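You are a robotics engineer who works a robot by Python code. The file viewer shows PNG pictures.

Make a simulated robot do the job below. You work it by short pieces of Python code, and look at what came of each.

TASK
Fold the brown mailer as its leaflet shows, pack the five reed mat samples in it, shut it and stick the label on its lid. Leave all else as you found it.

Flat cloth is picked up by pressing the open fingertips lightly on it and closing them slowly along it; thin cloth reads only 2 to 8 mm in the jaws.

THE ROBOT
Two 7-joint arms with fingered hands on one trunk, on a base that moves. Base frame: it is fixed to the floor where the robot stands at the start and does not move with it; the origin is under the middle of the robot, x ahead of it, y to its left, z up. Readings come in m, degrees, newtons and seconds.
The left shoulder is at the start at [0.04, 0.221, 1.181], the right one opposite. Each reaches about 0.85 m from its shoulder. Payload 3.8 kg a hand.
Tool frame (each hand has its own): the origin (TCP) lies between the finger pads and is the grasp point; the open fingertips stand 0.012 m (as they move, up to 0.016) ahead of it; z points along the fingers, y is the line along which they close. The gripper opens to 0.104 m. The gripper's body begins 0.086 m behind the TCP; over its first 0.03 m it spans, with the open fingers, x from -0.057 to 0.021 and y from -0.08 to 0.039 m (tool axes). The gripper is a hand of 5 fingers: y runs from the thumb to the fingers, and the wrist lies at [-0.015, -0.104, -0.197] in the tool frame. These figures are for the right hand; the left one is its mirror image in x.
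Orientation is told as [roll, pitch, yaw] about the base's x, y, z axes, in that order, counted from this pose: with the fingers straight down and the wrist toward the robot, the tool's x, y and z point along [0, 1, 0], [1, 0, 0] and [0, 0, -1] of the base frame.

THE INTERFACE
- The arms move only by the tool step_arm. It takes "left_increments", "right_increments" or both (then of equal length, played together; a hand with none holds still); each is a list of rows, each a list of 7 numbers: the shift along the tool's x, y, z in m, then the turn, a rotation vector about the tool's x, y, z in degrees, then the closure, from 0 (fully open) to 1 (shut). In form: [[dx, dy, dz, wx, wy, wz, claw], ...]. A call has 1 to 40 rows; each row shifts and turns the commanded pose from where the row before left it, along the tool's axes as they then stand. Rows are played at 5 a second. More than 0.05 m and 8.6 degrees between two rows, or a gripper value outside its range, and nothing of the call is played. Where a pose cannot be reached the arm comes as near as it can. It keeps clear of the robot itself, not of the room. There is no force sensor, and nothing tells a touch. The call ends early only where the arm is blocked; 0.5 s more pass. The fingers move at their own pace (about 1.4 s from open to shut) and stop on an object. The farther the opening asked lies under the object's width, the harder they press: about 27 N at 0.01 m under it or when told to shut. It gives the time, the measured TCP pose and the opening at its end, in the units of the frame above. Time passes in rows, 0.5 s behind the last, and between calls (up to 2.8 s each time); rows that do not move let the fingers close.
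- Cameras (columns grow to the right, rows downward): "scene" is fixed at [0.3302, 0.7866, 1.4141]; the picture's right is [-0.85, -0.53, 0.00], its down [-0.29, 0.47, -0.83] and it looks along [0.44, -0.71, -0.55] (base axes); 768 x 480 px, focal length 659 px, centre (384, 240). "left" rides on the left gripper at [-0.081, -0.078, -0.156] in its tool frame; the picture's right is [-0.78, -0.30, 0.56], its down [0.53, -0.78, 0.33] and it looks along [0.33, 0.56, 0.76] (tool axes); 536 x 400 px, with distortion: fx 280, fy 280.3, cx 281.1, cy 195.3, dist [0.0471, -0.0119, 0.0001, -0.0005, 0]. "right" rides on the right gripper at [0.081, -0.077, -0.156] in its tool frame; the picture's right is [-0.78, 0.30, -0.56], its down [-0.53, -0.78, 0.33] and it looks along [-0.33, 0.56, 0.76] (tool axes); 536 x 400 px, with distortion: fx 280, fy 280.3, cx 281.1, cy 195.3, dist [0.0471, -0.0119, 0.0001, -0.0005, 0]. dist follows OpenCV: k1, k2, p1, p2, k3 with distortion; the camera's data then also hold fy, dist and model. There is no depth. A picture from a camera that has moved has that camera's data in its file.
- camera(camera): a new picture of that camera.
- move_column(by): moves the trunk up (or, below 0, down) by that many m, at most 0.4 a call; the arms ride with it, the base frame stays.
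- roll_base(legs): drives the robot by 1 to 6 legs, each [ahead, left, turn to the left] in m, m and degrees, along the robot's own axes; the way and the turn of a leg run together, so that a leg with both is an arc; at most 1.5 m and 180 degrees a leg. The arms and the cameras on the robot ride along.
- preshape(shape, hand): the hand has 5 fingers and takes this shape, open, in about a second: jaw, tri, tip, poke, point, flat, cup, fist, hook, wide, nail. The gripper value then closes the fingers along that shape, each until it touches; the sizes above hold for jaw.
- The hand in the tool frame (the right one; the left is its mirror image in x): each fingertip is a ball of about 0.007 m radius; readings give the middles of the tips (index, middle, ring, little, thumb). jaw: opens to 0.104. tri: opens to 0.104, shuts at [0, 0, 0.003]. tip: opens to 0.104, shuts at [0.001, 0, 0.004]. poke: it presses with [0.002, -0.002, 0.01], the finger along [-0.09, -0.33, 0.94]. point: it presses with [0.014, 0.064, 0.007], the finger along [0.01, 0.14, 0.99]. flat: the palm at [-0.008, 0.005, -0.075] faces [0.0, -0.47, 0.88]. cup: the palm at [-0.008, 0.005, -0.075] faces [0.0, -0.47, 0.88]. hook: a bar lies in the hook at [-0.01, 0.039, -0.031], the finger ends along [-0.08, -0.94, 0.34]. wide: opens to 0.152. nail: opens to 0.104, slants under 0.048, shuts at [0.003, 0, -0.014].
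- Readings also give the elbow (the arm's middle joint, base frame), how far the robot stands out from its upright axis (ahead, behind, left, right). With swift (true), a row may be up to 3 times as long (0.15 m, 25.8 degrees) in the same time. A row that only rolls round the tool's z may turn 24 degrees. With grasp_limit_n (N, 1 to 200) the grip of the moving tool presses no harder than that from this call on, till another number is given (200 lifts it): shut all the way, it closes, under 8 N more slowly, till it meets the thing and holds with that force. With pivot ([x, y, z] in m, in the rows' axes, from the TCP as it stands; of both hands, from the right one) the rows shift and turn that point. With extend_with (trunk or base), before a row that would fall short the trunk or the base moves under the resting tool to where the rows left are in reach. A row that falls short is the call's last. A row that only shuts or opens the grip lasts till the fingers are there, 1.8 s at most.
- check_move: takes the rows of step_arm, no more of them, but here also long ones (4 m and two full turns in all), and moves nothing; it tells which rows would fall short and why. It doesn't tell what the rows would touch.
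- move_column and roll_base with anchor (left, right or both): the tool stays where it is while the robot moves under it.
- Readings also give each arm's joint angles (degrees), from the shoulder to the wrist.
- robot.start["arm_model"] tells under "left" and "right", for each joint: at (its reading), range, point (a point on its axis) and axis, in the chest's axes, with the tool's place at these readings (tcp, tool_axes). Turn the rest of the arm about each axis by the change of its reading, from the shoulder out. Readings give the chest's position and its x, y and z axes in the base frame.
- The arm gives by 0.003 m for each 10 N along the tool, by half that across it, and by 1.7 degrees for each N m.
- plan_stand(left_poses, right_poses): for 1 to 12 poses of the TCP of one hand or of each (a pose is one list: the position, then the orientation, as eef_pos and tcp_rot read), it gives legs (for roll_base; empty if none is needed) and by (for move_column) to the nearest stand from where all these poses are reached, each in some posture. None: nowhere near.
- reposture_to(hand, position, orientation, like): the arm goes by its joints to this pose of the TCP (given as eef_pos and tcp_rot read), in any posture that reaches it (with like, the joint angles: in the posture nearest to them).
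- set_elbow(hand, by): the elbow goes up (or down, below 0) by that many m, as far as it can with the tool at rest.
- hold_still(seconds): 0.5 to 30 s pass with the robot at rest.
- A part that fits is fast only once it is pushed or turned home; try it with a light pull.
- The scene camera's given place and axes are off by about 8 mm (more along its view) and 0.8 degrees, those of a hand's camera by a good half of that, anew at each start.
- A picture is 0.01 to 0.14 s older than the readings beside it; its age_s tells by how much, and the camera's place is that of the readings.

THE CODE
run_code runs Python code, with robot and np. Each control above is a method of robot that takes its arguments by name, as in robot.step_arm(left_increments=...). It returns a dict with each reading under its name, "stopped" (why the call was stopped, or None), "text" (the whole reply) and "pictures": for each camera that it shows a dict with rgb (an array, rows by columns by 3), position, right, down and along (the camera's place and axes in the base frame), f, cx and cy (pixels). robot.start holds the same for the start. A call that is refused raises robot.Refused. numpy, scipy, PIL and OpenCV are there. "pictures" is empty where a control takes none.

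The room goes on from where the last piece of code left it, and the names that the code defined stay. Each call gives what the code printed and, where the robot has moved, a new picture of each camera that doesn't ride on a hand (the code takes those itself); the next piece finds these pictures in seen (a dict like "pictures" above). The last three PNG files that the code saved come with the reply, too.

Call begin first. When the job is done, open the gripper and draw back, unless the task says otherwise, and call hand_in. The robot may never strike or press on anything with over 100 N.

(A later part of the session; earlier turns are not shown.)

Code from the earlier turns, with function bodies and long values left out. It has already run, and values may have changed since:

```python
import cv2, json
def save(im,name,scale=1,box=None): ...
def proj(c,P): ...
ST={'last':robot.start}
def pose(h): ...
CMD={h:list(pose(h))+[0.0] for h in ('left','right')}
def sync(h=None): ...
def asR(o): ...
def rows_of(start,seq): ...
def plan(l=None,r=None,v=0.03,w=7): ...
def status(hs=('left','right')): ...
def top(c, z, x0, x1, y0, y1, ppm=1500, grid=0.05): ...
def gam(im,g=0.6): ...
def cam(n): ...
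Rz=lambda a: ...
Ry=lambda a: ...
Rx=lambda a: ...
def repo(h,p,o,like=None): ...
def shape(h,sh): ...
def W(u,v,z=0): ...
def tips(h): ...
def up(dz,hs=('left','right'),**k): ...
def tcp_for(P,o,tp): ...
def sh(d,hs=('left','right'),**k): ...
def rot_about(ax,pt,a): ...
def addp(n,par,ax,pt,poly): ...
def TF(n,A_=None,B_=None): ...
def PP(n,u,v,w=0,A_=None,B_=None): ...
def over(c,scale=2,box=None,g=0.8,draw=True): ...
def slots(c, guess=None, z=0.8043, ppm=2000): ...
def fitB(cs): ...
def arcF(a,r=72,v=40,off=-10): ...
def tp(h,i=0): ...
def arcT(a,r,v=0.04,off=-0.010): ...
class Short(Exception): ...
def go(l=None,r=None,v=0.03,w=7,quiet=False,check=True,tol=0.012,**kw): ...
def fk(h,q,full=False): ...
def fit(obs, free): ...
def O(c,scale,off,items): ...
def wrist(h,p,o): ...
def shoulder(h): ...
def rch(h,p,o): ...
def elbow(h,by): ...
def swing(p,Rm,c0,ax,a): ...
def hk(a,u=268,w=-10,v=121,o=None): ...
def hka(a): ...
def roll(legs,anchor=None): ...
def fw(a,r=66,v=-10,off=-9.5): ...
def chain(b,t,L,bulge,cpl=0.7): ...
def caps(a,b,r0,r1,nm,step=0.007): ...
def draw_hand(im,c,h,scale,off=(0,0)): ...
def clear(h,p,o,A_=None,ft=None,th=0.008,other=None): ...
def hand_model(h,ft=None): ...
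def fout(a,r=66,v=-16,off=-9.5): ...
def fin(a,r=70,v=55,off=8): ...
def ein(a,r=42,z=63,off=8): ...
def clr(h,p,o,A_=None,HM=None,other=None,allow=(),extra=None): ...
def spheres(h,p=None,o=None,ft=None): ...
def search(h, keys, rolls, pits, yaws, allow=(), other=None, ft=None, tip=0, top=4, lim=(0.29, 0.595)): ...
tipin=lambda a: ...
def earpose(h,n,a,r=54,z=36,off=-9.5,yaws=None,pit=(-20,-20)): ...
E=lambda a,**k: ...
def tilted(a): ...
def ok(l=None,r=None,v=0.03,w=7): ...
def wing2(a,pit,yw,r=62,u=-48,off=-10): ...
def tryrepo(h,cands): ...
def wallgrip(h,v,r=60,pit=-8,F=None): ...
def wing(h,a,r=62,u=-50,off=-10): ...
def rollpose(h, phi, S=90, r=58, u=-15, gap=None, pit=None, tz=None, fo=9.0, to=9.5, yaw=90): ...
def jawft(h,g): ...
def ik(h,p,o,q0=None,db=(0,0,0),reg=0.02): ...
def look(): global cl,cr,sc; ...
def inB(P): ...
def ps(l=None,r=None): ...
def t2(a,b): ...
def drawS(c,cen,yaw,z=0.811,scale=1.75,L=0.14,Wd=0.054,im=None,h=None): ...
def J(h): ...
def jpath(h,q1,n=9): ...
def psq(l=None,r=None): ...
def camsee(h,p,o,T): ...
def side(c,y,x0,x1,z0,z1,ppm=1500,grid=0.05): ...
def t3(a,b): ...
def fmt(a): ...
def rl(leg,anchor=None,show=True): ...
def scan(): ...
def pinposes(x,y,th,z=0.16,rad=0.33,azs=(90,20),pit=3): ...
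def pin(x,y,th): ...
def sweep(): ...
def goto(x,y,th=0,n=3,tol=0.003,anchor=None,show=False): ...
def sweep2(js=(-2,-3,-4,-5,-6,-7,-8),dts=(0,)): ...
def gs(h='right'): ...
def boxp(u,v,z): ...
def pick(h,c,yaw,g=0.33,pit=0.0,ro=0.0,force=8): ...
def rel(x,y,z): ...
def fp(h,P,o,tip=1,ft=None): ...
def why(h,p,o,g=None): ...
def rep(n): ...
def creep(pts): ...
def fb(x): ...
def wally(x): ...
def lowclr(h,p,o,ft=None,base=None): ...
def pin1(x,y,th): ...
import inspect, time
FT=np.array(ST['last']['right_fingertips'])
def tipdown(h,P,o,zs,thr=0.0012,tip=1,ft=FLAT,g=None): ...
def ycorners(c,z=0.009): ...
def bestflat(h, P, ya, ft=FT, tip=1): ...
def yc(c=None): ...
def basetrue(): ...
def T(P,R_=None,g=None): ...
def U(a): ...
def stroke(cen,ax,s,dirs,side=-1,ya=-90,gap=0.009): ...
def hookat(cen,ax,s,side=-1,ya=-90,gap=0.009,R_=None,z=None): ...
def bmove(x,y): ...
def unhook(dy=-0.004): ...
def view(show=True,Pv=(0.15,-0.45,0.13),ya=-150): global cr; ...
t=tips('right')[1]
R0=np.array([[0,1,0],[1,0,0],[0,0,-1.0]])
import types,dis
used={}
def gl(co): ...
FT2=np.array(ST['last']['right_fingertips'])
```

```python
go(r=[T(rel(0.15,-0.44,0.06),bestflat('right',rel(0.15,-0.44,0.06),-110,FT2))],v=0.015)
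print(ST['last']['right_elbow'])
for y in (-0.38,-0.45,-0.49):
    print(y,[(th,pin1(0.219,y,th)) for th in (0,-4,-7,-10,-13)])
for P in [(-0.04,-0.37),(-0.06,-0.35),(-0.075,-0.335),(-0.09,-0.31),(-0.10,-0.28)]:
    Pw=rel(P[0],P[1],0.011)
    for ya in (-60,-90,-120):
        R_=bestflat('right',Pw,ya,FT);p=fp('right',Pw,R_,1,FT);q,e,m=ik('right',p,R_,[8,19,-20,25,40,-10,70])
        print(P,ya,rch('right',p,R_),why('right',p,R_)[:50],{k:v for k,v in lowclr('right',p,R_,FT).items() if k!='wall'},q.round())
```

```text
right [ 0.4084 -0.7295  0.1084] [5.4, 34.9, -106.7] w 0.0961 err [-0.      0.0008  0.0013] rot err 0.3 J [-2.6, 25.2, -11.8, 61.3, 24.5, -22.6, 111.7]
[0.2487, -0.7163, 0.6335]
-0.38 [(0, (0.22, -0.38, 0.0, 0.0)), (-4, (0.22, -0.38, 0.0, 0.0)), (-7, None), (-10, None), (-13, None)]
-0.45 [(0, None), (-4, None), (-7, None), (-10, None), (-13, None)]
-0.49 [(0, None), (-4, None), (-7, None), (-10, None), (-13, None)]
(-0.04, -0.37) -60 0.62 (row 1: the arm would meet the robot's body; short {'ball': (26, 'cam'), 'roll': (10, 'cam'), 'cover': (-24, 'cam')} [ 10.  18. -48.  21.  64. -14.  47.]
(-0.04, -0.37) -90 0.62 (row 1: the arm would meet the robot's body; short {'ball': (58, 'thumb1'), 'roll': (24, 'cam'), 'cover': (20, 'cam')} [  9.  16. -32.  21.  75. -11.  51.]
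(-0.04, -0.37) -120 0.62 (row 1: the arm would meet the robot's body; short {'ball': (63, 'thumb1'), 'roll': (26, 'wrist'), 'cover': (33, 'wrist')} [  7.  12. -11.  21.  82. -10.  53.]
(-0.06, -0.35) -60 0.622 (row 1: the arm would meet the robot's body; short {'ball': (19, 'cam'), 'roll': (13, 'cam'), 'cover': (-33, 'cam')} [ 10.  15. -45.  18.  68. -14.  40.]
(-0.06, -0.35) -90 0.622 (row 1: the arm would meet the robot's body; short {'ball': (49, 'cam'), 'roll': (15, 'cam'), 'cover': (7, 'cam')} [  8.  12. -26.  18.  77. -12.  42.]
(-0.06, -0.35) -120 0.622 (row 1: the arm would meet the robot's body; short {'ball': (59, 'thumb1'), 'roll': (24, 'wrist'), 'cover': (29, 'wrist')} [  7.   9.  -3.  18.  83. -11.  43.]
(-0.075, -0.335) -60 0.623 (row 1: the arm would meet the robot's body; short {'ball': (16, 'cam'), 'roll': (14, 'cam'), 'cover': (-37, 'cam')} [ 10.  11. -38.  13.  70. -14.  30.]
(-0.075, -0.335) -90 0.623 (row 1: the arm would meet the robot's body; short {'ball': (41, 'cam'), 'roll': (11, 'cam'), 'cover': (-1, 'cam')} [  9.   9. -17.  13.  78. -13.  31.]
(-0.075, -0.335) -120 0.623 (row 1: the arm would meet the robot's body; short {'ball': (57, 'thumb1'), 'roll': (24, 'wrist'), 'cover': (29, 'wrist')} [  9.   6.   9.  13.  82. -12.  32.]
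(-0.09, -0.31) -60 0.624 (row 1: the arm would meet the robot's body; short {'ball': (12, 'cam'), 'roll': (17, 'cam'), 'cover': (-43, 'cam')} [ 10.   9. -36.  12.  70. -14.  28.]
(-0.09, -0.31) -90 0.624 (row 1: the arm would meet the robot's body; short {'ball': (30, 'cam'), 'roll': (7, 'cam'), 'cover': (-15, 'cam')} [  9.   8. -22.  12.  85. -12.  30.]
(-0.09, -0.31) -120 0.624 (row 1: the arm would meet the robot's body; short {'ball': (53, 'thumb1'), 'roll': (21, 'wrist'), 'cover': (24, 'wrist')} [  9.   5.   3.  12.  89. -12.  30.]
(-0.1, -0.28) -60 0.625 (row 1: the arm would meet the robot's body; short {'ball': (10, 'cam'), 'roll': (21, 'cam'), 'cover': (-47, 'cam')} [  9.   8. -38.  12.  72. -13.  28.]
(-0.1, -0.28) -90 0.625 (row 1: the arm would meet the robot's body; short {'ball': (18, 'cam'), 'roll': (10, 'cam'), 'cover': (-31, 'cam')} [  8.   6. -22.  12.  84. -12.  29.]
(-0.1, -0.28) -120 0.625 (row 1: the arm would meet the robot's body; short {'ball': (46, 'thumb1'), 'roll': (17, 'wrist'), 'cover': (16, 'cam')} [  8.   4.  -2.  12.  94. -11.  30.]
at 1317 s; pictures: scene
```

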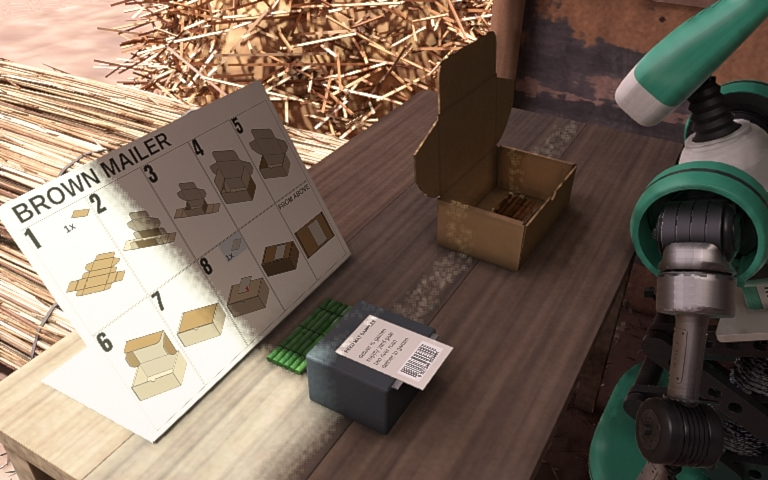

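```python
def okflat(Pw,R_,ft=FT):
    S_=shoulder('right');b0=rel(0,0,0)
    out=np.array([0,-1.0,0])
    way=[(fp('right',rel(0.12,-0.47,0.09),R_,1,ft),R_,None),(fp('right',Pw+[0,-0.04,0.04],R_,1,ft),R_,None),(fp('right',Pw,R_,1,ft),R_,None)]
    seq=plan(None,way,0.06,15)['right']
    t=robot.check_move(right_increments=rows_of(CMD['right'],seq))['text'].split('\n')[0]
    return 'every row is in reach' in t,t
xs=[0.15,0.10,0.05,0.0,-0.03,-0.06,-0.08]
for ya in (-90,-125,-160,165,130,90):
    out=[]
    for x in xs:
        ymin=None
        for y in np.arange(-0.42,-0.29,0.01):
            Pw=rel(x,y,0.011);R_=bestflat('right',Pw,ya,FT)
            if rch('right',fp('right',Pw,R_,1,FT),R_)>0.622: continue
            k,t_=okflat(Pw,R_)
            if k: ymin=round(y,2)
            elif ymin is not None or 'body' in t_: break
        out.append((x,ymin))
    print(ya,out)
print(t_)
```

```text
-90 [(0.15, np.float64(-0.34)), (0.1, np.float64(-0.36)), (0.05, np.float64(-0.38)), (0.0, np.float64(-0.38)), (-0.03, np.float64(-0.39)), (-0.06, None), (-0.08, None)]
-125 [(0.15, np.float64(-0.33)), (0.1, np.float64(-0.36)), (0.05, np.float64(-0.37)), (0.0, np.float64(-0.38)), (-0.03, np.float64(-0.39)), (-0.06, None), (-0.08, None)]
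-160 [(0.15, np.float64(-0.33)), (0.1, np.float64(-0.35)), (0.05, np.float64(-0.37)), (0.0, np.float64(-0.38)), (-0.03, np.float64(-0.38)), (-0.06, None), (-0.08, None)]
165 [(0.15, np.float64(-0.33)), (0.1, np.float64(-0.35)), (0.05, np.float64(-0.36)), (0.0, np.float64(-0.37)), (-0.03, np.float64(-0.38)), (-0.06, None), (-0.08, None)]
130 [(0.15, None), (0.1, None), (0.05, None), (0.0, None), (-0.03, None), (-0.06, None), (-0.08, None)]
90 [(0.15, None), (0.1, None), (0.05, None), (0.0, None), (-0.03, None), (-0.06, None), (-0.08, None)]
right hand would fall short: row 6, 7, 8, 9, 10, 11, 12, 13, 14, 15, 16 (row 6: the arm would meet the robot's body; short by 0.01 m and 7.0 degrees; no clear posture reaches the last pose from here; with extend_with the robot looks for a place from which the rows are in reach)
at 1317 s; pictures: scene
```

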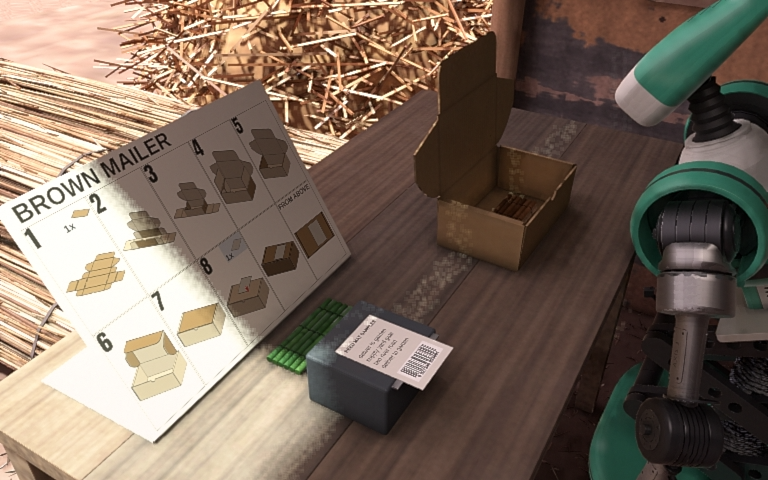

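```python
def simpush(st,path,c=0.058,mu=0.2,rf=0.006,ds=0.0005):
    x,y,th=st;th=np.radians(th);hl,hw=0.070,0.027
    pts=[]
    for a,b_ in zip(path[:-1],path[1:]):
        a=np.array(a,float);b_=np.array(b_,float);k=max(1,int(np.linalg.norm(b_-a)/ds));pts+=[a+(b_-a)*i/k for i in range(1,k+1)]
    prev=np.array(path[0],float)
    for f in pts:
        Rm=np.array([[np.cos(th),-np.sin(th)],[np.sin(th),np.cos(th)]]);q=Rm.T@(f-[x,y]);v=Rm.T@(f-prev);prev=f
        cp=np.clip(q,[-hl,-hw],[hl,hw]);d=np.linalg.norm(q-cp)
        if d>=rf or d==0: continue
        nn=(cp-q)/d;tt=np.array([-nn[1],nn[0]]);pen=rf-d
        pr=np.array([-cp[1],cp[0]]);M=np.eye(2)+np.outer(pr,pr)/c**2
        fr=pen/max(v@nn,pen);vv=pen*nn+(v@tt)*fr*tt
        F=np.linalg.solve(M,vv)
        if abs(F@tt)>mu*(F@nn):
            F=nn+mu*np.sign(F@tt)*tt;F*=pen/(nn@M@F)
        dx=Rm@F;x+=dx[0];y+=dx[1];th+=(pr@F)/c**2
    return np.array([x,y,np.degrees(th)])
data=[((0.2804,-0.9855,21.8),[(0.352,-0.992),(0.351,-0.984),(0.345,-0.9668),(0.345,-0.9668)],None),
((0.261,-0.950,44),[(0.2879,-0.9749),(0.281,-0.970),(0.2678,-0.9408)],(0.2395,-0.919,45)),
((0.2395,-0.919,45),[(0.2487,-0.9629),(0.244,-0.958),(0.2318,-0.9101)],(0.218,-0.877,38)),
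((0.218,-0.877,38),[(0.2111,-0.9309),(0.2055,-0.9132),(0.2077,-0.8923),(0.2093,-0.8495)],(0.196,-0.818,26))]
for c_ in (0.045,0.058,0.075):
    for mu in (0.1,0.25,0.4,0.6,1.0):
        e=[simpush(s_,p_,c_,mu)-np.array(o_) for s_,p_,o_ in data[1:]]
        print(c_,mu,[(np.round(x[:2]*1000).tolist(),round(x[2])) for x in e])
```

```text
0.045 0.1 [([-1.0, -6.0], 4), ([-2.0, -4.0], -4), ([3.0, -0.0], -7)]
0.045 0.25 [([1.0, -3.0], 6), ([3.0, -1.0], -4), ([11.0, 3.0], -8)]
0.045 0.4 [([2.0, -2.0], 6), ([7.0, 3.0], -3), ([18.0, 5.0], -8)]
0.045 0.6 [([2.0, -2.0], 6), ([12.0, 7.0], -2), ([27.0, 8.0], -8)]
0.045 1.0 [([2.0, -2.0], 6), ([13.0, 7.0], -2), ([36.0, 10.0], -8)]
0.058 0.1 [([-1.0, -5.0], 2), ([-4.0, -5.0], -1), ([-2.0, -2.0], -1)]
0.058 0.25 [([2.0, -2.0], 3), ([1.0, -1.0], 0), ([6.0, 2.0], -1)]
0.058 0.4 [([3.0, -1.0], 4), ([5.0, 2.0], 1), ([14.0, 5.0], -1)]
0.058 0.6 [([3.0, -1.0], 4), ([11.0, 7.0], 1), ([23.0, 9.0], -2)]
0.058 1.0 [([3.0, -1.0], 4), ([11.0, 8.0], 1), ([32.0, 13.0], -2)]
0.075 0.1 [([-1.0, -5.0], 1), ([-5.0, -6.0], 2), ([-5.0, -4.0], 4)]
0.075 0.25 [([2.0, -2.0], 2), ([-0.0, -2.0], 3), ([3.0, 0.0], 4)]
0.075 0.4 [([3.0, -0.0], 2), ([4.0, 2.0], 3), ([10.0, 5.0], 3)]
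0.075 0.6 [([3.0, -0.0], 2), ([10.0, 7.0], 3), ([19.0, 10.0], 3)]
0.075 1.0 [([3.0, -0.0], 2), ([10.0, 8.0], 3), ([28.0, 15.0], 3)]
at 1317 s; pictures: none, as the robot has not moved
```

```python
SP=lambda st,path: simpush(st,path,0.058,0.18,ds=0.001)
def reachable(f): return f[0]>=0.186 and np.hypot(f[0]-0.366,min(f[1]+0.733,0))<=0.255
def mk(st,s,side,a,L):
    f0=np.array(st[:2])+s*U(st[2])+0.036*U(st[2]+90*side);return [f0,f0+L*U(a)]
rng=np.random.default_rng(0)
def run(st,prm,sides):
    out=[]
    for (s,a,L),side in zip(prm,sides):
        pth=mk(st,s,side,a,L)
        if not (reachable(pth[0]) and reachable(pth[1])) or abs(s)>0.062: return None
        st=SP(st,pth);out.append((np.round(pth,3).tolist(),st.round(3).tolist()))
    return st,out
st0=np.array([0.162,-0.853,21.0])
for sides,init in (((1,-1,1,-1),[(0.06,-70,0.045),(0.025,90,0.08),(0.06,-70,0.06),(0.03,85,0.06)]),((-1,1,-1,1,-1),[(0.015,90,0.06),(0.06,-70,0.08),(0.035,80,0.06),(0.06,-80,0.05),(0.02,80,0.06)])):
    best=np.array(init,float);r0=run(st0,best,sides);sc_=lambda r:(-9 if r is None else r[0][0]-0.0007*max(r[0][2],-5)+0.1*min(r[0][1],-0.78));bs=sc_(r0)
    t0=time.time()
    while time.time()-t0<20:
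        cand=best+rng.normal(size=best.shape)*[0.005,6,0.008]*(rng.random(best.shape)<0.3);r1=run(st0,cand,sides)
        if sc_(r1)>bs: best,bs=cand,sc_(r1)
    print(sides,round(bs,4),best.round(3).tolist());r0=run(st0,best,sides)
    if r0:
        for x in r0[1]: print('   ',x)
```

```text
(1, -1, 1, -1) 0.1172 [[0.059, -54.938, 0.07], [0.026, 64.812, 0.076], [0.041, -54.401, 0.101], [0.017, 67.983, 0.081]]
    ([[0.204, -0.798], [0.244, -0.855]], [0.169, -0.878, -8.208])
    ([[0.19, -0.917], [0.222, -0.848]], [0.174, -0.83, 19.876])
    ([[0.2, -0.783], [0.259, -0.865]], [0.183, -0.873, -19.344])
    ([[0.186, -0.913], [0.217, -0.838]], [0.199, -0.806, 2.362])
(-1, 1, -1, 1, -1) -9 [[0.015, 90.0, 0.06], [0.06, -70.0, 0.08], [0.035, 80.0, 0.06], [0.06, -80.0, 0.05], [0.02, 80.0, 0.06]]
at 1317 s; pictures: none, as the robot has not moved
```

```python
FT2=FT.copy()
def ftip(): return tips('right')[1]
def armto(P,ya=-110,v=0.004,R_=None):
    R_=bestflat('right',P,ya,FT2) if R_ is None else R_
    w=T(P,R_);rc=rch('right',w[0],w[1])
    if rc>0.6215: raise Exception('reach %.3f'%rc)
    go(r=[w],v=v,quiet=True)
def by_to(y,x=None):
    # base along the lane in short steps
    xs=lambda y: float(np.interp(y,[-0.515,-0.49,-0.45,-0.43,-0.28,-0.25,-0.22,-0.18,-0.12,0.0],[0.215,0.216,0.219,0.221,0.221,0.219,0.215,0.21,0.20,0.18]))
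    y0=basetrue()[1];k=max(1,int(np.ceil(abs(y-y0)/0.03)))
    for i in range(1,k+1):
        yi=y0+(y-y0)*i/k;b=basetrue();d=Rz(-b[2])@[(xs(yi) if x is None else x)-b[0],yi-b[1],0];r_=rl([d[0],d[1],-b[2] if abs(b[2])>0.4 else 0],show=False)
        if r_['stopped'] or 'cut short' in r_['text']: print(r_['text'][:300],basetrue());raise Exception('base stopped')
def show(tag=''): print(tag,'tip',ftip().round(4),tp('right',1),'base',basetrue()[:2],'J',J('right'))
by_to(-0.398)
armto([0.215,-0.805,0.05],v=0.015);armto([0.204,-0.797,0.028],v=0.006);show('above')
armto([0.204,-0.797,0.0105],v=0.003);show('down')
path=np.linspace([0.204,-0.797],[0.244,-0.853],5)[1:]
for f in path:
    t=ftip();armto([f[0],t[1],0.0105 if f[0]<0.22 else 0.009],v=0.003)
    by_to(basetrue()[1]+f[1]-ftip()[1]);show()
t=ftip();armto([t[0],t[1]+0.002,0.03],v=0.005)
b=view(Pv=(0.16,-0.44,0.09),ya=-150)
```

```text
above tip [ 0.2059 -0.7906  0.0251] [-0.0116  0.1037 -0.0154] base [ 0.2204 -0.3968] J [  0.   21.5 -24.9  39.4  45.5 -12.1  97.4]
down tip [ 0.206  -0.7902  0.0091] [-0.0116  0.1037 -0.0154] base [ 0.2203 -0.3968] J [  9.7  18.  -33.3  21.6  94.   -7.5  53.4]
 tip [ 0.2173 -0.8107  0.007 ] [-0.0107  0.1036 -0.0157] base [ 0.2228 -0.423 ] J [ 10.4  21.4 -46.7  26.2  87.9  -4.8  73.1]
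 tip [ 0.223  -0.8239  0.0082] [-0.0107  0.1036 -0.0157] base [ 0.2195 -0.4405] J [ 10.8  22.8 -49.9  28.8  75.9  -4.4  88.4]
 tip [ 0.2332 -0.8423  0.0085] [-0.0115  0.106  -0.0183] base [ 0.2198 -0.4602] J [  9.8  22.1 -44.   30.7  62.6  -6.1  96.4]
 tip [ 0.2419 -0.8528  0.0077] [-0.0103  0.1062 -0.0198] base [ 0.2173 -0.471 ] J [  9.9  22.2 -42.2  31.7  59.7  -7.1  97.8]
corners [[0.216, -0.815], [0.232, -0.867], [0.121, -0.903], [0.105, -0.85]] cen [ 0.1684 -0.8589] axis 17.7 [117.  55.] 5414
at 1339 s; pictures: scene, t.png
```

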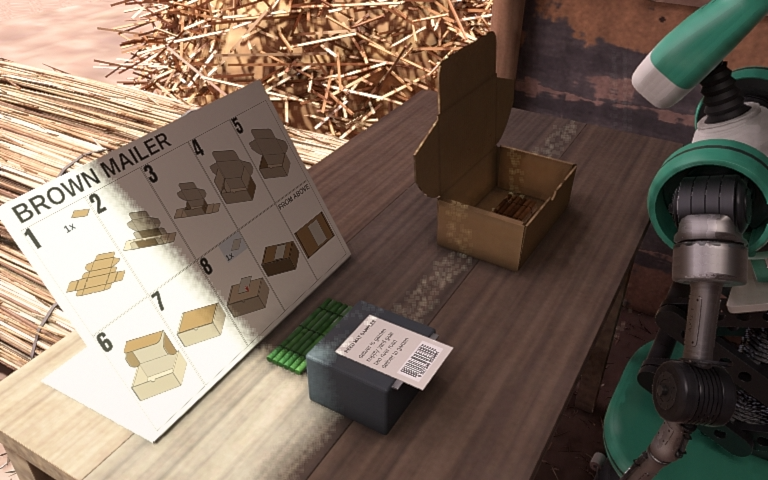

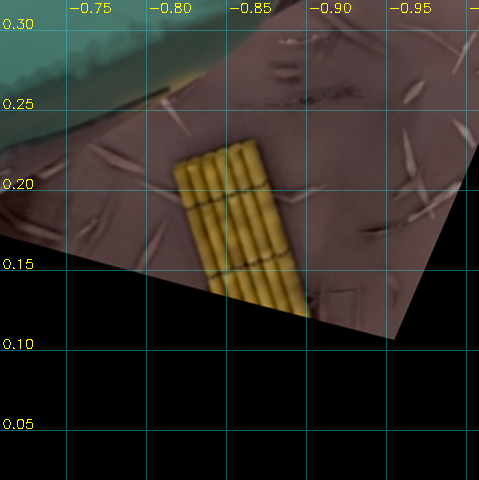

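```python
CANES=np.array([(0.160,-0.347),(0.143,-0.396),(0.108,-0.447),(0.128,-0.486),(0.165,-0.532),(0.137,-0.576),(0.163,-0.622),(0.189,-0.665)])
def waistclr(bx,by,th):
    out=[]
    for cx,cy in CANES:
        pts=np.c_[np.linspace(cx-0.05,cx,11),np.full(11,cy),np.zeros(11)];q=(pts-[bx,by,0])@Rz(th)
        dx=np.maximum(np.maximum(-0.0435-q[:,0],q[:,0]-0.12),0);dy=np.maximum(np.abs(q[:,1])-0.056,0)
        out.append(np.hypot(dx,dy).min())
    ls=np.array([bx,by,0])+Rz(th)@[0.151,0.221,0]
    return np.round(np.array(out)*1000).astype(int).tolist(),'Lsh',round(0.447-0.035*ls[1]-ls[0],3),'Rsh',(np.array([bx,by,0])+Rz(th)@[0.151,-0.221,0])[:2].round(3)
for s_ in [(0.2156,-0.512,0),(0.221,-0.35,0),(0.206,-0.449,0),(0.205,-0.455,-5),(0.195,-0.46,-11),(0.192,-0.46,-12),(0.19,-0.455,-13),(0.221,-0.40,-6),(0.222,-0.32,-6),(0.222,-0.29,-6)]: print(s_,waistclr(*s_))
armto(rel(0.12,-0.43,0.035),v=0.012);show();print(ST['last']['right_elbow'],ST['last']['left_elbow'])
cr=cam('right');yc(cr)
save(gam(cam('scene')['rgb'],0.6),'s.png',3,(540,60,768,400))
```

```text
(0.2156, -0.512, 0) ([110, 67, 65, 44, 7, 36, 55, 97], 'Lsh', np.float64(0.091), 'Rsh', array([ 0.367, -0.733]))
(0.221, -0.35, 0) ([18, 35, 81, 94, 127, 175, 216, 259], 'Lsh', np.float64(0.08), 'Rsh', array([ 0.372, -0.571]))
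(0.206, -0.449, 0) ([46, 20, 54, 34, 27, 75, 117, 160], 'Lsh', np.float64(0.098), 'Rsh', array([ 0.357, -0.67 ]))
(0.205, -0.455, -5) ([49, 23, 54, 31, 24, 72, 114, 155], 'Lsh', np.float64(0.081), 'Rsh', array([ 0.336, -0.688]))
(0.195, -0.46, -11) ([50, 20, 44, 17, 20, 69, 109, 146], 'Lsh', np.float64(0.071), 'Rsh', array([ 0.301, -0.706]))
(0.192, -0.46, -12) ([49, 18, 41, 14, 20, 69, 108, 145], 'Lsh', np.float64(0.071), 'Rsh', array([ 0.294, -0.708]))
(0.19, -0.455, -13) ([44, 16, 38, 10, 25, 74, 113, 149], 'Lsh', np.float64(0.07), 'Rsh', array([ 0.287, -0.704]))
(0.221, -0.4, -6) ([23, 34, 64, 56, 81, 130, 171, 211], 'Lsh', np.float64(0.06), 'Rsh', array([ 0.348, -0.636]))
(0.222, -0.32, -6) ([15, 39, 100, 123, 161, 208, 251, 291], 'Lsh', np.float64(0.056), 'Rsh', array([ 0.349, -0.556]))
(0.222, -0.29, -6) ([14, 62, 124, 152, 191, 238, 280, 320], 'Lsh', np.float64(0.055), 'Rsh', array([ 0.349, -0.526]))
 tip [ 0.3366 -0.9002  0.0348] [-0.0103  0.1062 -0.0198] base [ 0.2152 -0.4707] J [  4.3  26.8 -24.8  48.7  34.7 -15.4 110.6]
[0.276, -0.8132, 0.6181] [0.3021, -0.0863, 0.6384]
corners [[0.08, -0.862], [0.162, -0.886], [0.15, -0.928], [0.068, -0.904]] cen [ 0.1151 -0.8948] axis 163.6 [44. 85.] 2143
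at 1341 s; pictures: scene, s.png
```

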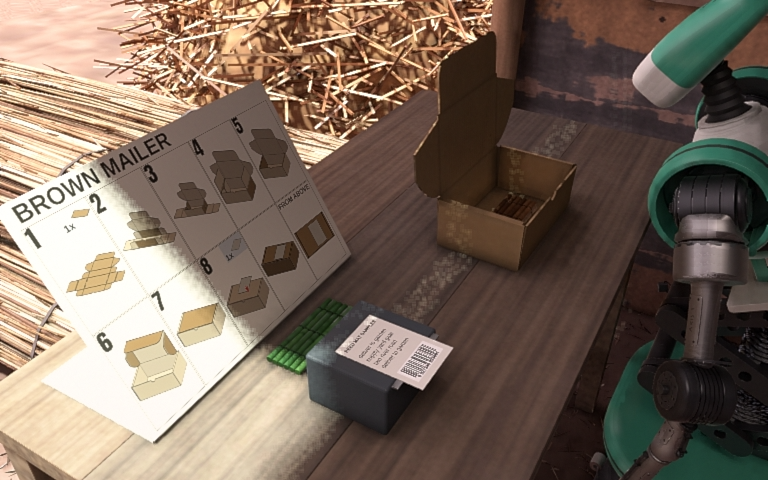

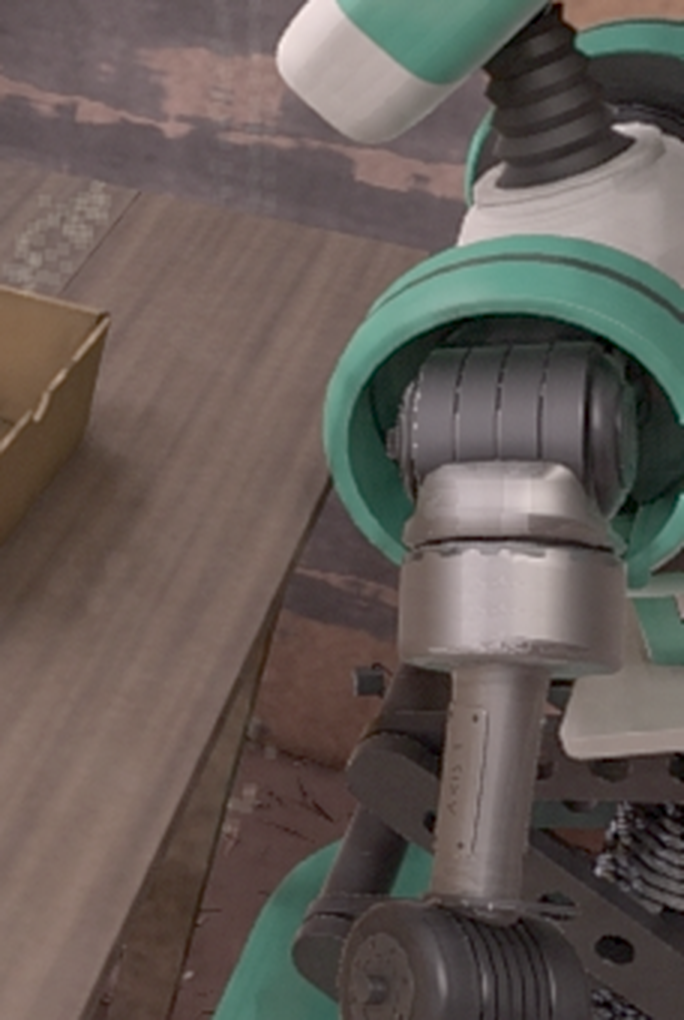

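```python
sc=cam('scene');im=cv2.resize(gam(sc['rgb'],0.6),None,fx=3,fy=3,interpolation=cv2.INTER_CUBIC)
SL=shoulder('left');an=np.linspace(0,2*np.pi,60)
for dy,rr,col in ((-0.0,0.08,(255,0,0)),(-0.04,0.09,(255,255,0))):
    pts=SL+np.c_[rr*np.cos(an),np.full(60,dy),rr*np.sin(an)]
    cv2.polylines(im,[((proj(sc,pts)+0.5)*3).astype(np.int32)],False,col,1)
ys=np.linspace(-0.6,0.2,10);pts=np.c_[0.447-0.035*ys,ys,np.full(10,0.8015)];cv2.polylines(im,[((proj(sc,pts)+0.5)*3).astype(np.int32)],False,(0,255,255),1)
save(im,'s.png',1,(1800,330,2304,850))
```

```text
at 1341 s; pictures: s.png
```

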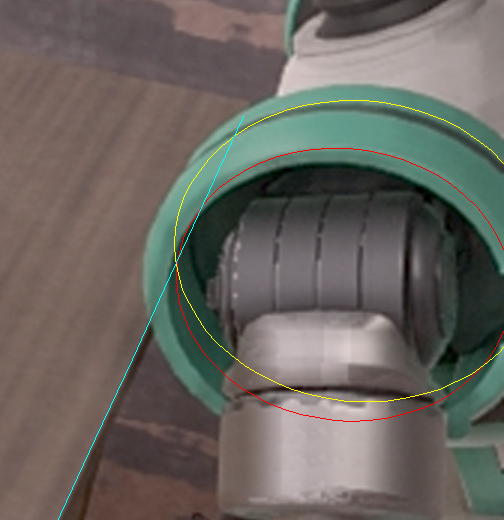

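```python
def bto(x,y,th):
    b=basetrue();d=Rz(-b[2])@[x-b[0],y-b[1],0];r_=rl([d[0],d[1],th-b[2]],show=False);b=basetrue()
    print('base',b,r_['stopped'],waistclr(*b)[0],waistclr(*b)[2])
    if r_['stopped'] or 'cut short' in r_['text']: print(r_['text'][:300]);raise Exception('base stopped')
bto(0.214,-0.46,0);bto(0.203,-0.46,0);bto(0.195,-0.46,-3);bto(0.192,-0.46,-7);bto(0.192,-0.46,-10)
show();print(ST['last']['right_elbow'],shoulder('right'))
```

```text
base [ 0.2149 -0.4587  0.0401] None [57, 29, 63, 43, 18, 70, 108, 150] 0.09
base [ 0.2032 -0.4611  0.0401] None [58, 19, 52, 32, 15, 63, 105, 148] 0.101
base [ 0.1931 -0.4597 -3.0781] None [54, 11, 42, 20, 18, 63, 108, 149] 0.1
base [ 0.1928 -0.4596 -6.9438] None [52, 14, 42, 18, 19, 66, 109, 148] 0.087
base [  0.1917  -0.4591 -10.0143] None [49, 15, 41, 15, 20, 69, 109, 147] 0.078
 tip [ 0.2368 -0.9044  0.0352] [-0.0103  0.1062 -0.0198] base [ 0.1917 -0.4591] J [  4.2  26.6 -24.3  48.7  33.9 -15.6 111. ]
[0.1872, -0.8098, 0.6219] [ 0.302  -0.703   0.8727]
at 1346 s; pictures: scene
```

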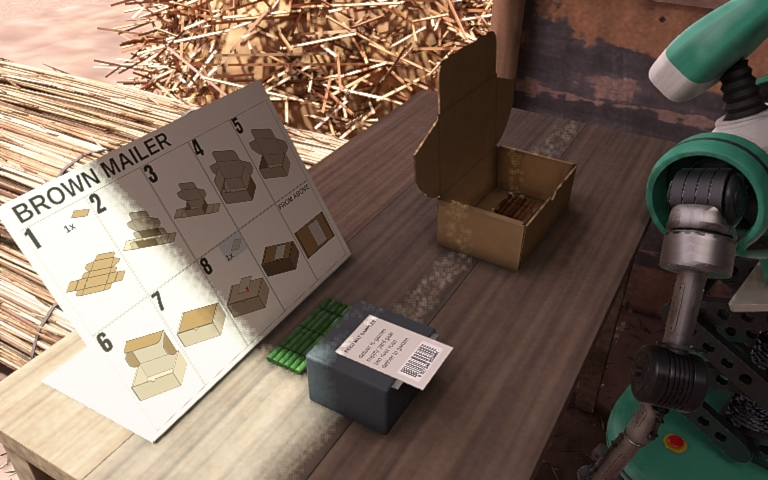

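```python
print(ST['last']['trunk travel left (down, up)'])
armto([0.30,-0.925,0.05],ya=-150,v=0.012);show();print(ST['last']['right_elbow'],shoulder('right'))
cr=cam('right');b=yc(cr);save(gam(top(cr,0.009,0.05,0.30,-0.98,-0.73,ppm=2400),0.7),'t.png')
```

```text
[-0.003, 0.454]
 tip [ 0.3013 -0.9265  0.0487] [-0.0103  0.1062 -0.0198] base [ 0.1916 -0.4594] J [  2.9  18.   -1.6  54.5  26.4 -16.1 125.5]
[0.1871, -0.7765, 0.614] [ 0.302  -0.7033  0.8726]
corners [[0.205, -0.819], [0.222, -0.872], [0.094, -0.912], [0.077, -0.859]] cen [ 0.1493 -0.8655] axis 17.7 [134.  55.] 6497
at 1348 s; pictures: scene, t.png
```

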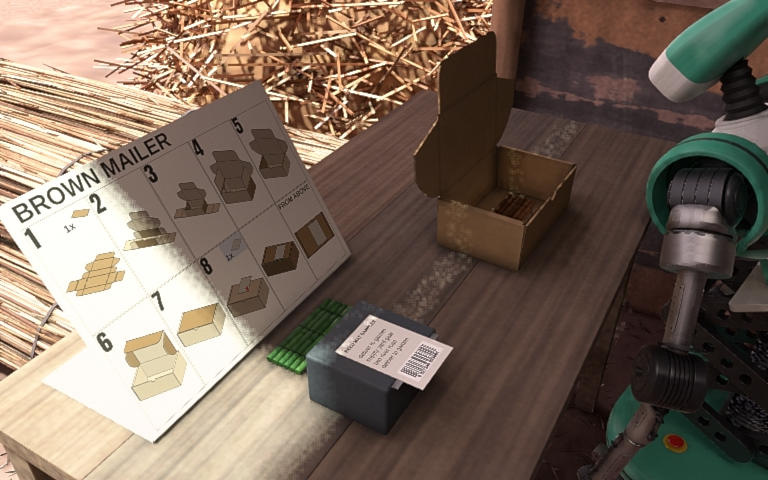

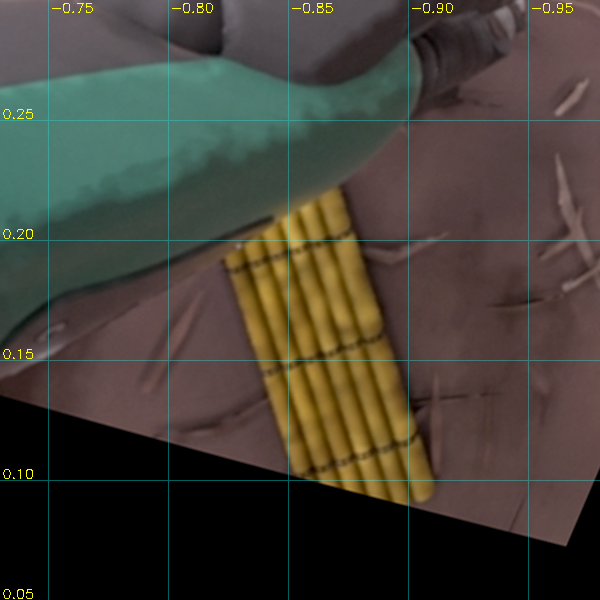

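```python
stands=[]
for bx in np.arange(0.18,0.226,0.003):
    for by in np.arange(-0.512,-0.2,0.008):
        for th in range(-14,5,1):
            w=waistclr(bx,by,th)
            if min(w[0])>=(7 if (th==0 and bx>0.214) else 13) and w[2]>=0.077 and np.hypot(0.495-bx,0.57+by)>=0.285: stands.append((bx,by,th))
stands=np.array(stands);print(len(stands))
gx,gy=np.meshgrid(np.arange(0.05,0.45,0.002),np.arange(-1.0,-0.5,0.002),indexing='ij');REG=np.zeros(gx.shape,bool)
for bx,by,th in stands:
    s_=np.array([bx,by,0])+Rz(th)@[0.151,-0.221,0]
    REG|=(np.hypot(gx-s_[0],gy-s_[1])<=0.251)&(np.hypot(gx-bx,gy-by)>=0.39)&(gy<by-0.3)
for y in np.arange(-0.94,-0.58,0.02):
    j=int(round((y+1)/0.002));print('%.2f:%.3f'%(y,gx[:,j][REG[:,j]].min() if REG[:,j].any() else -1),end='  ')
def reachable(f):
    i,j=int(round((f[0]-0.05)/0.002)),int(round((f[1]+1)/0.002));return 0<=i<REG.shape[0] and 0<=j<REG.shape[1] and REG[i,j]
def mk(st,s,side,a,L):
    if side==0: f0=np.array(st[:2])-0.079*U(st[2])+s*0.35*U(st[2]+90)
    else: f0=np.array(st[:2])+s*U(st[2])+0.035*U(st[2]+90*side)
    return [f0,f0+L*U(st[2]-90*side+a)]
def run(st,prm,sides):
    out=[]
    for (s,a,L),side in zip(prm,sides):
        pth=mk(st,s,side,a,L)
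        if not (reachable(pth[0]) and reachable(pth[1]) and reachable((pth[0]+pth[1])/2)) or abs(s)>0.056 or L<0.002: return None
        st=simpush(st,pth,0.058,0.18,ds=0.002);out.append((np.round(pth,3).tolist(),st.round(3).tolist()))
    return st,out
st0=np.array([0.152,-0.8645,17.7])
sc_=lambda r:(-9 if r is None else r[0][0]-0.0006*max(r[0][2],-20))
for sides in ((-1,-1),(-1,-1,-1),(-1,-1,-1,-1),(-1,-1,1,-1),(-1,-1,-1,1,-1)):
    best=np.array([(0.0,0,0.03) if s_<0 else (0.05,0,0.01) for s_ in sides]);best[1:,2]=0.01;bs=sc_(run(st0,best,sides));t0=time.time()
    while time.time()-t0<15:
        cand=best+rng.normal(size=best.shape)*[0.006,8,0.008]*(rng.random(best.shape)<0.35);r1=sc_(run(st0,cand,sides))
        if r1>bs: best,bs=cand,r1
    print('\n',sides,round(bs,4),best.round(3).tolist());r0=run(st0,best,sides)
    if r0:
        for x in r0[1]: print('   ',x)
```

```text
2366
-0.94:0.204  -0.92:0.166  -0.90:0.138  -0.88:0.118  -0.86:0.100  -0.84:0.096  -0.82:0.100  -0.80:0.138  -0.78:0.168  -0.76:0.172  -0.74:0.150  -0.72:0.122  -0.70:0.100  -0.68:0.084  -0.66:0.070  -0.64:0.072  -0.62:0.074  -0.60:0.072  
 (-1, -1) 0.1686 [[-0.021, -6.102, 0.054], [-0.053, -17.096, 0.054]]
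    ([[0.143, -0.904], [0.132, -0.851]], [0.148, -0.816, 4.572])
    ([[0.097, -0.856], [0.109, -0.803]], [0.158, -0.784, -17.958])

 (-1, -1, -1) 0.1722 [[-0.021, -6.678, 0.045], [-0.048, -16.452, 0.061], [0.011, 63.556, 0.031]]
    ([[0.143, -0.904], [0.134, -0.86]], [0.149, -0.825, 7.4])
    ([[0.106, -0.866], [0.116, -0.805]], [0.159, -0.784, -17.02])
    ([[0.159, -0.821], [0.137, -0.8]], [0.161, -0.773, -18.817])

 (-1, -1, -1, -1) 0.3717 [[-0.019, 25.599, 0.073], [-0.027, 0.951, 0.003], [-0.04, -9.733, 0.051], [-0.033, -26.443, 0.272]]
    ([[0.144, -0.904], [0.094, -0.851]], [0.139, -0.823, -6.687])
    ([[0.108, -0.854], [0.109, -0.852]], [0.139, -0.822, -6.879])
    ([[0.095, -0.852], [0.11, -0.804]], [0.155, -0.789, -26.239])
    ([[0.11, -0.806], [0.326, -0.641]], [0.36, -0.638, -70.727])

 (-1, -1, 1, -1) 0.4939 [[-0.02, -6.01, 0.091], [-0.013, -22.081, 0.009], [0.045, 10.28, 0.115], [-0.022, -20.621, 0.378]]
    ([[0.144, -0.904], [0.125, -0.815]], [0.145, -0.784, -5.711])
    ([[0.129, -0.817], [0.133, -0.81]], [0.147, -0.778, -6.308])
    ([[0.196, -0.748], [0.204, -0.863]], [0.132, -0.823, -50.335])
    ([[0.091, -0.828], [0.449, -0.705]], [0.482, -0.709, -87.307])

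 (-1, -1, -1, 1, -1) 0.4883 [[-0.02, 1.24, 0.04], [-0.035, -26.196, 0.023], [-0.052, -24.409, 0.05], [0.054, 3.385, 0.1], [-0.011, -13.329, 0.356]]
    ([[0.143, -0.904], [0.13, -0.866]], [0.146, -0.831, 6.652])
    ([[0.115, -0.87], [0.122, -0.849]], [0.147, -0.816, 0.283])
    ([[0.095, -0.851], [0.116, -0.806]], [0.158, -0.785, -18.992])
    ([[0.221, -0.77], [0.194, -0.867]], [0.134, -0.822, -62.525])
    ([[0.098, -0.828], [0.443, -0.741]], [0.476, -0.741, -79.63])
at 1348 s; pictures: none, as the robot has not moved
```

```python
def lowest(P,ya,zs=(0.0085,0.0095,0.0105,0.0115,0.0125),lim=0.6205):
    for z in zs:
        Pz=[P[0],P[1],z];w=T(Pz,bestflat('right',Pz,ya,FT2))
        if rch('right',w[0],w[1])<=lim: return z
    return None
def astroke(pts,ya=-120,lift=True):
    FT2[:]=np.array(ST['last']['right_fingertips'])
    z0=lowest(pts[0],ya,lim=0.6212);print('z0',z0)
    if z0 is None: raise Exception('far')
    armto([pts[0][0]+0.01,pts[0][1],0.035],ya,v=0.012);armto([pts[0][0],pts[0][1],0.022],ya,v=0.005);armto([pts[0][0],pts[0][1],z0],ya,v=0.003);show('down')
    for a,b_ in zip(pts[:-1],pts[1:]):
        k=int(np.ceil(np.linalg.norm(np.array(b_)-a)/0.012))
        for f in np.linspace(a,b_,k+1)[1:]:
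            armto([f[0],f[1],lowest(f,ya,lim=0.618) or z0],ya,v=0.003)
        show()
    if lift: t=ftip();armto([t[0],t[1]-0.003,0.016],ya,v=0.004);armto([t[0]+0.005,t[1]-0.008,0.035],ya,v=0.006)
def view2(P,ya=-150,win=None):
    global cr
    armto(P,ya,v=0.015);cr=cam('right');b=yc(cr);c=b.mean(0) if win is None else win
    save(gam(top(cr,0.009,c[0]-0.125,c[0]+0.125,c[1]-0.125,c[1]+0.125,ppm=2000),0.7),'t.png');return b
astroke([(0.149,-0.9025),(0.136,-0.853)])
b=view2([0.30,-0.90,0.05])
```

```text
z0 0.0125
down tip [ 0.1475 -0.9029  0.0118] [-0.0103  0.1062 -0.0198] base [ 0.1915 -0.4594] J [ 14.1  21.  -37.7  19.9 103.3  -6.9  48.8]
 tip [ 0.1341 -0.8521  0.0085] [-0.0103  0.1062 -0.0198] base [ 0.1915 -0.4595] J [ 14.   22.7 -57.   25.3 101.2  -3.3  69.4]
corners [[0.205, -0.776], [0.213, -0.831], [0.09, -0.847], [0.083, -0.792]] cen [ 0.1476 -0.8116] axis 7.7 [124.  56.] 5744
at 1365 s; pictures: scene, t.png
```

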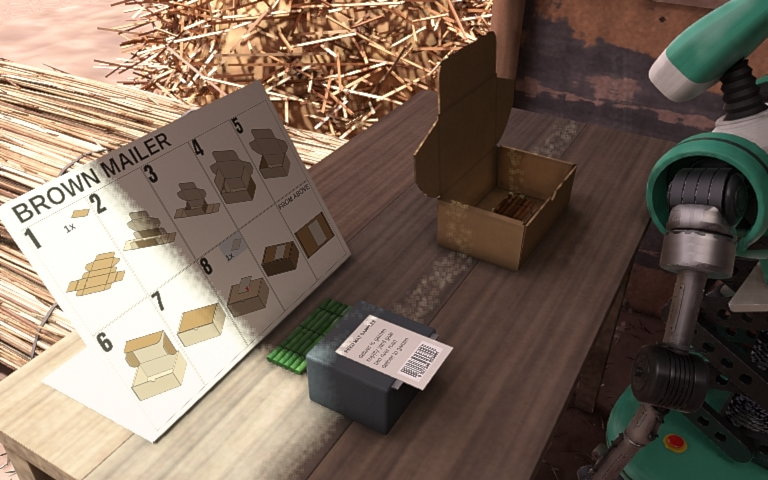

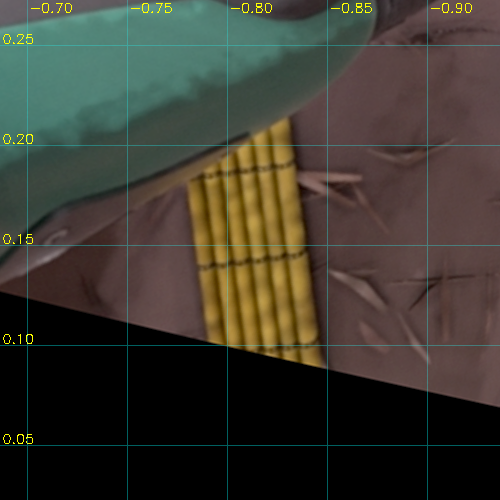

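```python
astroke([(0.104,-0.856),(0.103,-0.845)],lift=False)
bto(0.192,-0.44,-10);show();bto(0.193,-0.425,-10);show()
t=ftip();armto([t[0],t[1]-0.003,0.016],-120,v=0.004);armto([t[0]+0.008,t[1]-0.010,0.035],-120,v=0.006)
print(ST['last']['right_elbow'])
b=view2([0.31,-0.87,0.05])
```

```text
z0 0.0115
down tip [ 0.102  -0.8555  0.0114] [-0.0103  0.1062 -0.0198] base [ 0.1914 -0.4595] J [ 11.8  16.  -28.6  15.9 103.5  -9.   39. ]
 tip [ 0.1042 -0.8456  0.01  ] [-0.0103  0.1062 -0.0198] base [ 0.1916 -0.4595] J [ 10.4  17.  -33.1  19.6  99.3  -7.8  47.9]
base [ 0.1922 -0.4393 -9.9974] None [30, 12, 38, 12, 40, 88, 129, 167] 0.076
 tip [ 0.1028 -0.8248  0.011 ] [-0.0103  0.1062 -0.0198] base [ 0.1922 -0.4393] J [ 10.4  16.9 -33.1  19.5  99.3  -7.8  47.9]
base [ 0.1917 -0.4265 -9.9917] None [17, 10, 35, 16, 53, 101, 142, 179] 0.076
 tip [ 0.104  -0.8113  0.0107] [-0.0103  0.1062 -0.0198] base [ 0.1917 -0.4265] J [ 10.4  16.9 -33.1  19.5  99.3  -7.8  47.9]
[0.1691, -0.7552, 0.6284]
corners [[0.116, -0.75], [0.222, -0.765], [0.214, -0.819], [0.108, -0.804]] cen [ 0.1649 -0.7848] axis 171.9 [ 54. 107.] 5377
at 1382 s; pictures: scene, t.png
```

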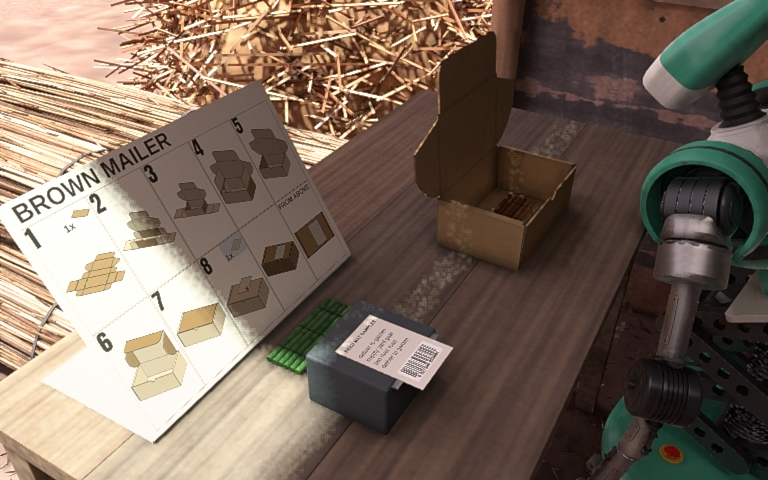

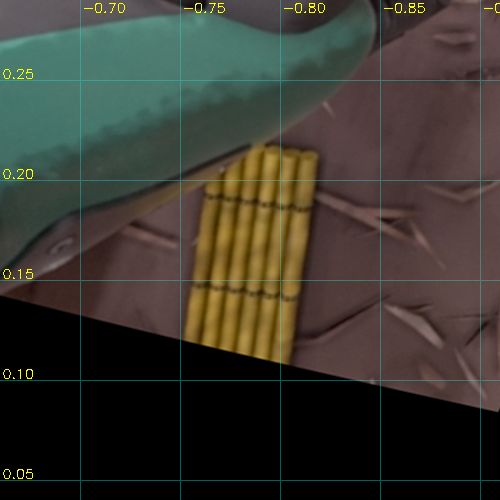

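```python
st1=np.array([0.144,-0.7825,-8.0])
ex=[(0.192,-0.44,-10),(0.193,-0.427,-10),(0.206,-0.412,-5),(0.214,-0.40,-2.5),(0.221,-0.385,0),(0.221,-0.36,0)]
for e in ex: print(e,waistclr(*e)[0][:4],waistclr(*e)[2])
for L in (0.05,0.06,0.07,0.08,0.09):
    s1=simpush(st1,[(0.199,-0.7525),(0.196,-0.7525-L)],0.062,0.18,rf=0.008,ds=0.001)
    for s in (-0.03,-0.02,-0.01,0):
        f0=s1[:2]+s*U(s1[2])+0.038*U(s1[2]-90)
        best=None
        for by in np.arange(-0.46,-0.425,0.005):
            sh=np.array([0.192,by,0])+Rz(-10)@[0.151,-0.221,0]
            if np.hypot(*(f0-[0.192,by]))>=0.392 and np.hypot(*(f0-sh[:2]))<=0.252: best=by
        if best is None: continue
        rl_=(np.r_[f0,0]-[0.192,best,0])@Rz(-10)
        pth=[f0]+[(np.array([e[0],e[1],0])+Rz(e[2])@rl_)[:2] for e in ex if e[1]>best]
        print(L,s1.round(3),s,f0.round(3),round(best,3),simpush(s1,pth[:-1],0.062,0.18,rf=0.008,ds=0.001).round(3),np.round(pth[-2],3))
```

```text
(0.192, -0.44, -10) [30, 12, 38, 12] 0.077
(0.193, -0.427, -10) [17, 11, 37, 17] 0.075
(0.206, -0.412, -5) [9, 21, 51, 37] 0.078
(0.214, -0.4, -2.5) [13, 28, 60, 51] 0.079
(0.221, -0.385, 0) [18, 35, 70, 67] 0.081
(0.221, -0.36, 0) [18, 35, 76, 86] 0.08
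0.05 [  0.137  -0.81  -28.996] -0.02 [ 0.101 -0.833] -0.44 [  0.187  -0.746 -19.834] [ 0.199 -0.788]
0.05 [  0.137  -0.81  -28.996] -0.01 [ 0.109 -0.838] -0.435 [  0.173  -0.754 -10.11 ] [ 0.21  -0.796]
0.05 [  0.137  -0.81  -28.996] 0 [ 0.118 -0.843] -0.43 [ 0.163 -0.765 -4.454] [ 0.22  -0.804]
0.06 [  0.135  -0.814 -33.221] -0.02 [ 0.097 -0.835] -0.445 [  0.202  -0.749 -31.371] [ 0.196 -0.786]
0.06 [  0.135  -0.814 -33.221] -0.01 [ 0.106 -0.841] -0.44 [  0.186  -0.752 -17.459] [ 0.206 -0.795]
0.06 [  0.135  -0.814 -33.221] 0 [ 0.114 -0.846] -0.435 [ 0.172 -0.761 -8.95 ] [ 0.216 -0.803]
0.07 [  0.133  -0.819 -37.251] -0.02 [ 0.094 -0.837] -0.455 [  0.221  -0.76  -51.798] [ 0.191 -0.778]
0.07 [  0.133  -0.819 -37.251] -0.01 [ 0.102 -0.843] -0.45 [  0.207  -0.75  -31.97 ] [ 0.201 -0.787]
0.07 [  0.133  -0.819 -37.251] 0 [ 0.11  -0.849] -0.445 [  0.188  -0.753 -17.287] [ 0.211 -0.797]
0.08 [  0.131  -0.822 -41.08 ] -0.01 [ 0.099 -0.845] -0.455 [  0.222  -0.76  -46.403] [ 0.197 -0.785]
0.08 [  0.131  -0.822 -41.08 ] 0 [ 0.106 -0.851] -0.45 [  0.203  -0.754 -26.838] [ 0.206 -0.795]
0.09 [  0.129  -0.826 -44.697] -0.01 [ 0.095 -0.846] -0.46 [  0.228  -0.773 -62.795] [ 0.193 -0.782]
0.09 [  0.129  -0.826 -44.697] 0 [ 0.103 -0.853] -0.46 [  0.224  -0.761 -45.404] [ 0.201 -0.787]
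at 1382 s; pictures: none, as the robot has not moved
```

```python
armto(rel(0.12,-0.42,0.035),-120,v=0.012)
bto(0.200,-0.43,-7);bto(0.211,-0.415,-3);bto(0.221,-0.395,0);bto(0.221,-0.357,0)
astroke([(0.200,-0.751),(0.200,-0.755)],lift=False)
by_to(basetrue()[1]-0.066);show()
t=ftip();armto([t[0]+0.002,t[1]+0.002,0.016],-120,v=0.004);armto([t[0]+0.012,t[1]-0.002,0.04],-120,v=0.006)
armto(rel(0.12,-0.42,0.04),-120,v=0.012)
bto(0.208,-0.44,-3);bto(0.195,-0.45,-7);bto(0.192,-0.452,-10)
b=view2([0.30,-0.90,0.05],win=(0.15,-0.82))
```

```text
base [ 0.1998 -0.4304 -6.99  ] None [23, 17, 46, 22, 49, 96, 139, 178] 0.078
base [ 0.2088 -0.4152 -3.0266] None [13, 23, 55, 38, 63, 110, 153, 194] 0.083
base [ 0.2241 -0.393   0.0229] None [21, 38, 73, 64, 84, 134, 174, 216] 0.078
base [ 0.2188 -0.3572  0.0115] None [15, 32, 75, 87, 119, 167, 209, 252] 0.082
z0 0.0085
down tip [ 0.199  -0.7527  0.0081] [-0.0103  0.1062 -0.0198] base [ 0.2187 -0.3573] J [ 20.5  20.6 -96.5  18.2  73.7   7.3 143.5]
Traceback (most recent call last):
  File "code237", line 3, in <module>
    astroke([(0.200,-0.751),(0.200,-0.755)],lift=False)
    ~~~~~~~^^^^^^^^^^^^^^^^^^^^^^^^^^^^^^^^^^^^^^^^^^^^
  File "code234", line 14, in astroke
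    armto([f[0],f[1],lowest(f,ya,lim=0.618) or z0],ya,v=0.003)
    ~~~~~^^^^^^^^^^^^^^^^^^^^^^^^^^^^^^^^^^^^^^^^^^^^^^^^^^^^^
  File "code228", line 6, in armto
    if rc>0.6215: raise Exception('reach %.3f'%rc)
                  ^^^^^^^^^^^^^^^^^^^^^^^^^^^^^^^^
Exception: reach 0.622
at 1393 s; pictures: scene
```

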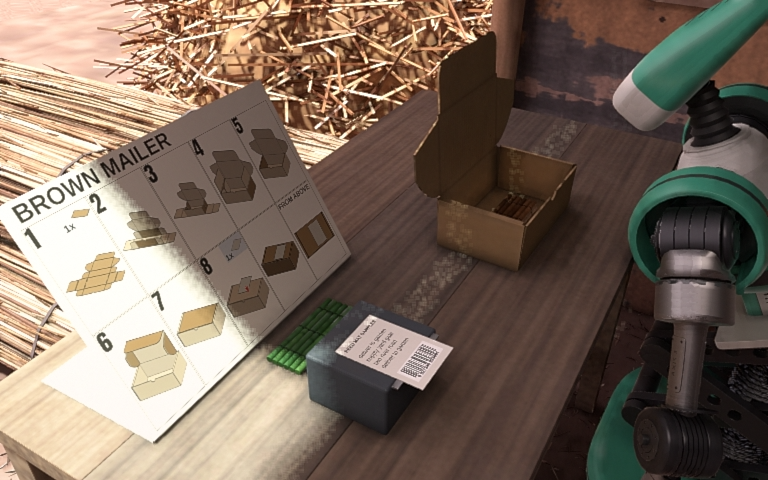

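```python
by_to(basetrue()[1]-0.068);show()
t=ftip();armto([t[0]+0.002,t[1]+0.001,0.016],-120,v=0.004);show();armto([t[0]+0.012,t[1]-0.002,0.04],-110,v=0.006);show()
armto(rel(0.12,-0.42,0.04),-100,v=0.012);show();print(ST['last']['right_elbow'])
bto(0.208,-0.44,-3);bto(0.195,-0.45,-7);bto(0.192,-0.452,-10)
b=view2([0.30,-0.90,0.05],ya=-145,win=(0.15,-0.82));show()
```

```text
tip [ 0.2014 -0.8186  0.009 ] [-0.0103  0.1062 -0.0198] base [ 0.2206 -0.4255] J [ 20.6  20.6 -96.6  18.2  73.6   7.3 143.7]
 tip [ 0.2044 -0.817   0.0152] [-0.0103  0.1062 -0.0198] base [ 0.2211 -0.4252] J [ 15.9  26.7 -76.7  30.1 117.6   3.3  81.4]
 tip [ 0.2139 -0.8208  0.0401] [-0.0103  0.1062 -0.0198] base [ 0.2205 -0.4252] J [  29.2   35.9 -111.4   48.5  150.1   13.9   67.5]
 tip [ 0.3385 -0.8461  0.0398] [-0.0103  0.1062 -0.0198] base [ 0.2205 -0.4251] J [  41.2   39.1 -117.6   52.8  154.4   14.4   56.5]
[0.4024, -0.8101, 0.6307]
base [ 0.208  -0.4387 -3.0324] None [34, 24, 56, 34, 39, 87, 129, 171] 0.084
base [ 0.1949 -0.4497 -6.99  ] None [42, 15, 43, 18, 29, 76, 119, 158] 0.084
base [ 0.1923 -0.4513 -9.9569] None [42, 15, 40, 14, 28, 76, 117, 155] 0.077
corners [[0.102, -0.763], [0.213, -0.835], [0.184, -0.881], [0.072, -0.809]] cen [ 0.1426 -0.8222] axis 147.3 [ 55. 133.] 6552
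 tip [ 0.2995 -0.9007  0.05  ] [-0.0103  0.1062 -0.0198] base [ 0.1924 -0.4528] J [ 35.9  44.1 -96.   57.4 152.4  19.6  74.8]
at 1406 s; pictures: scene, t.png
```

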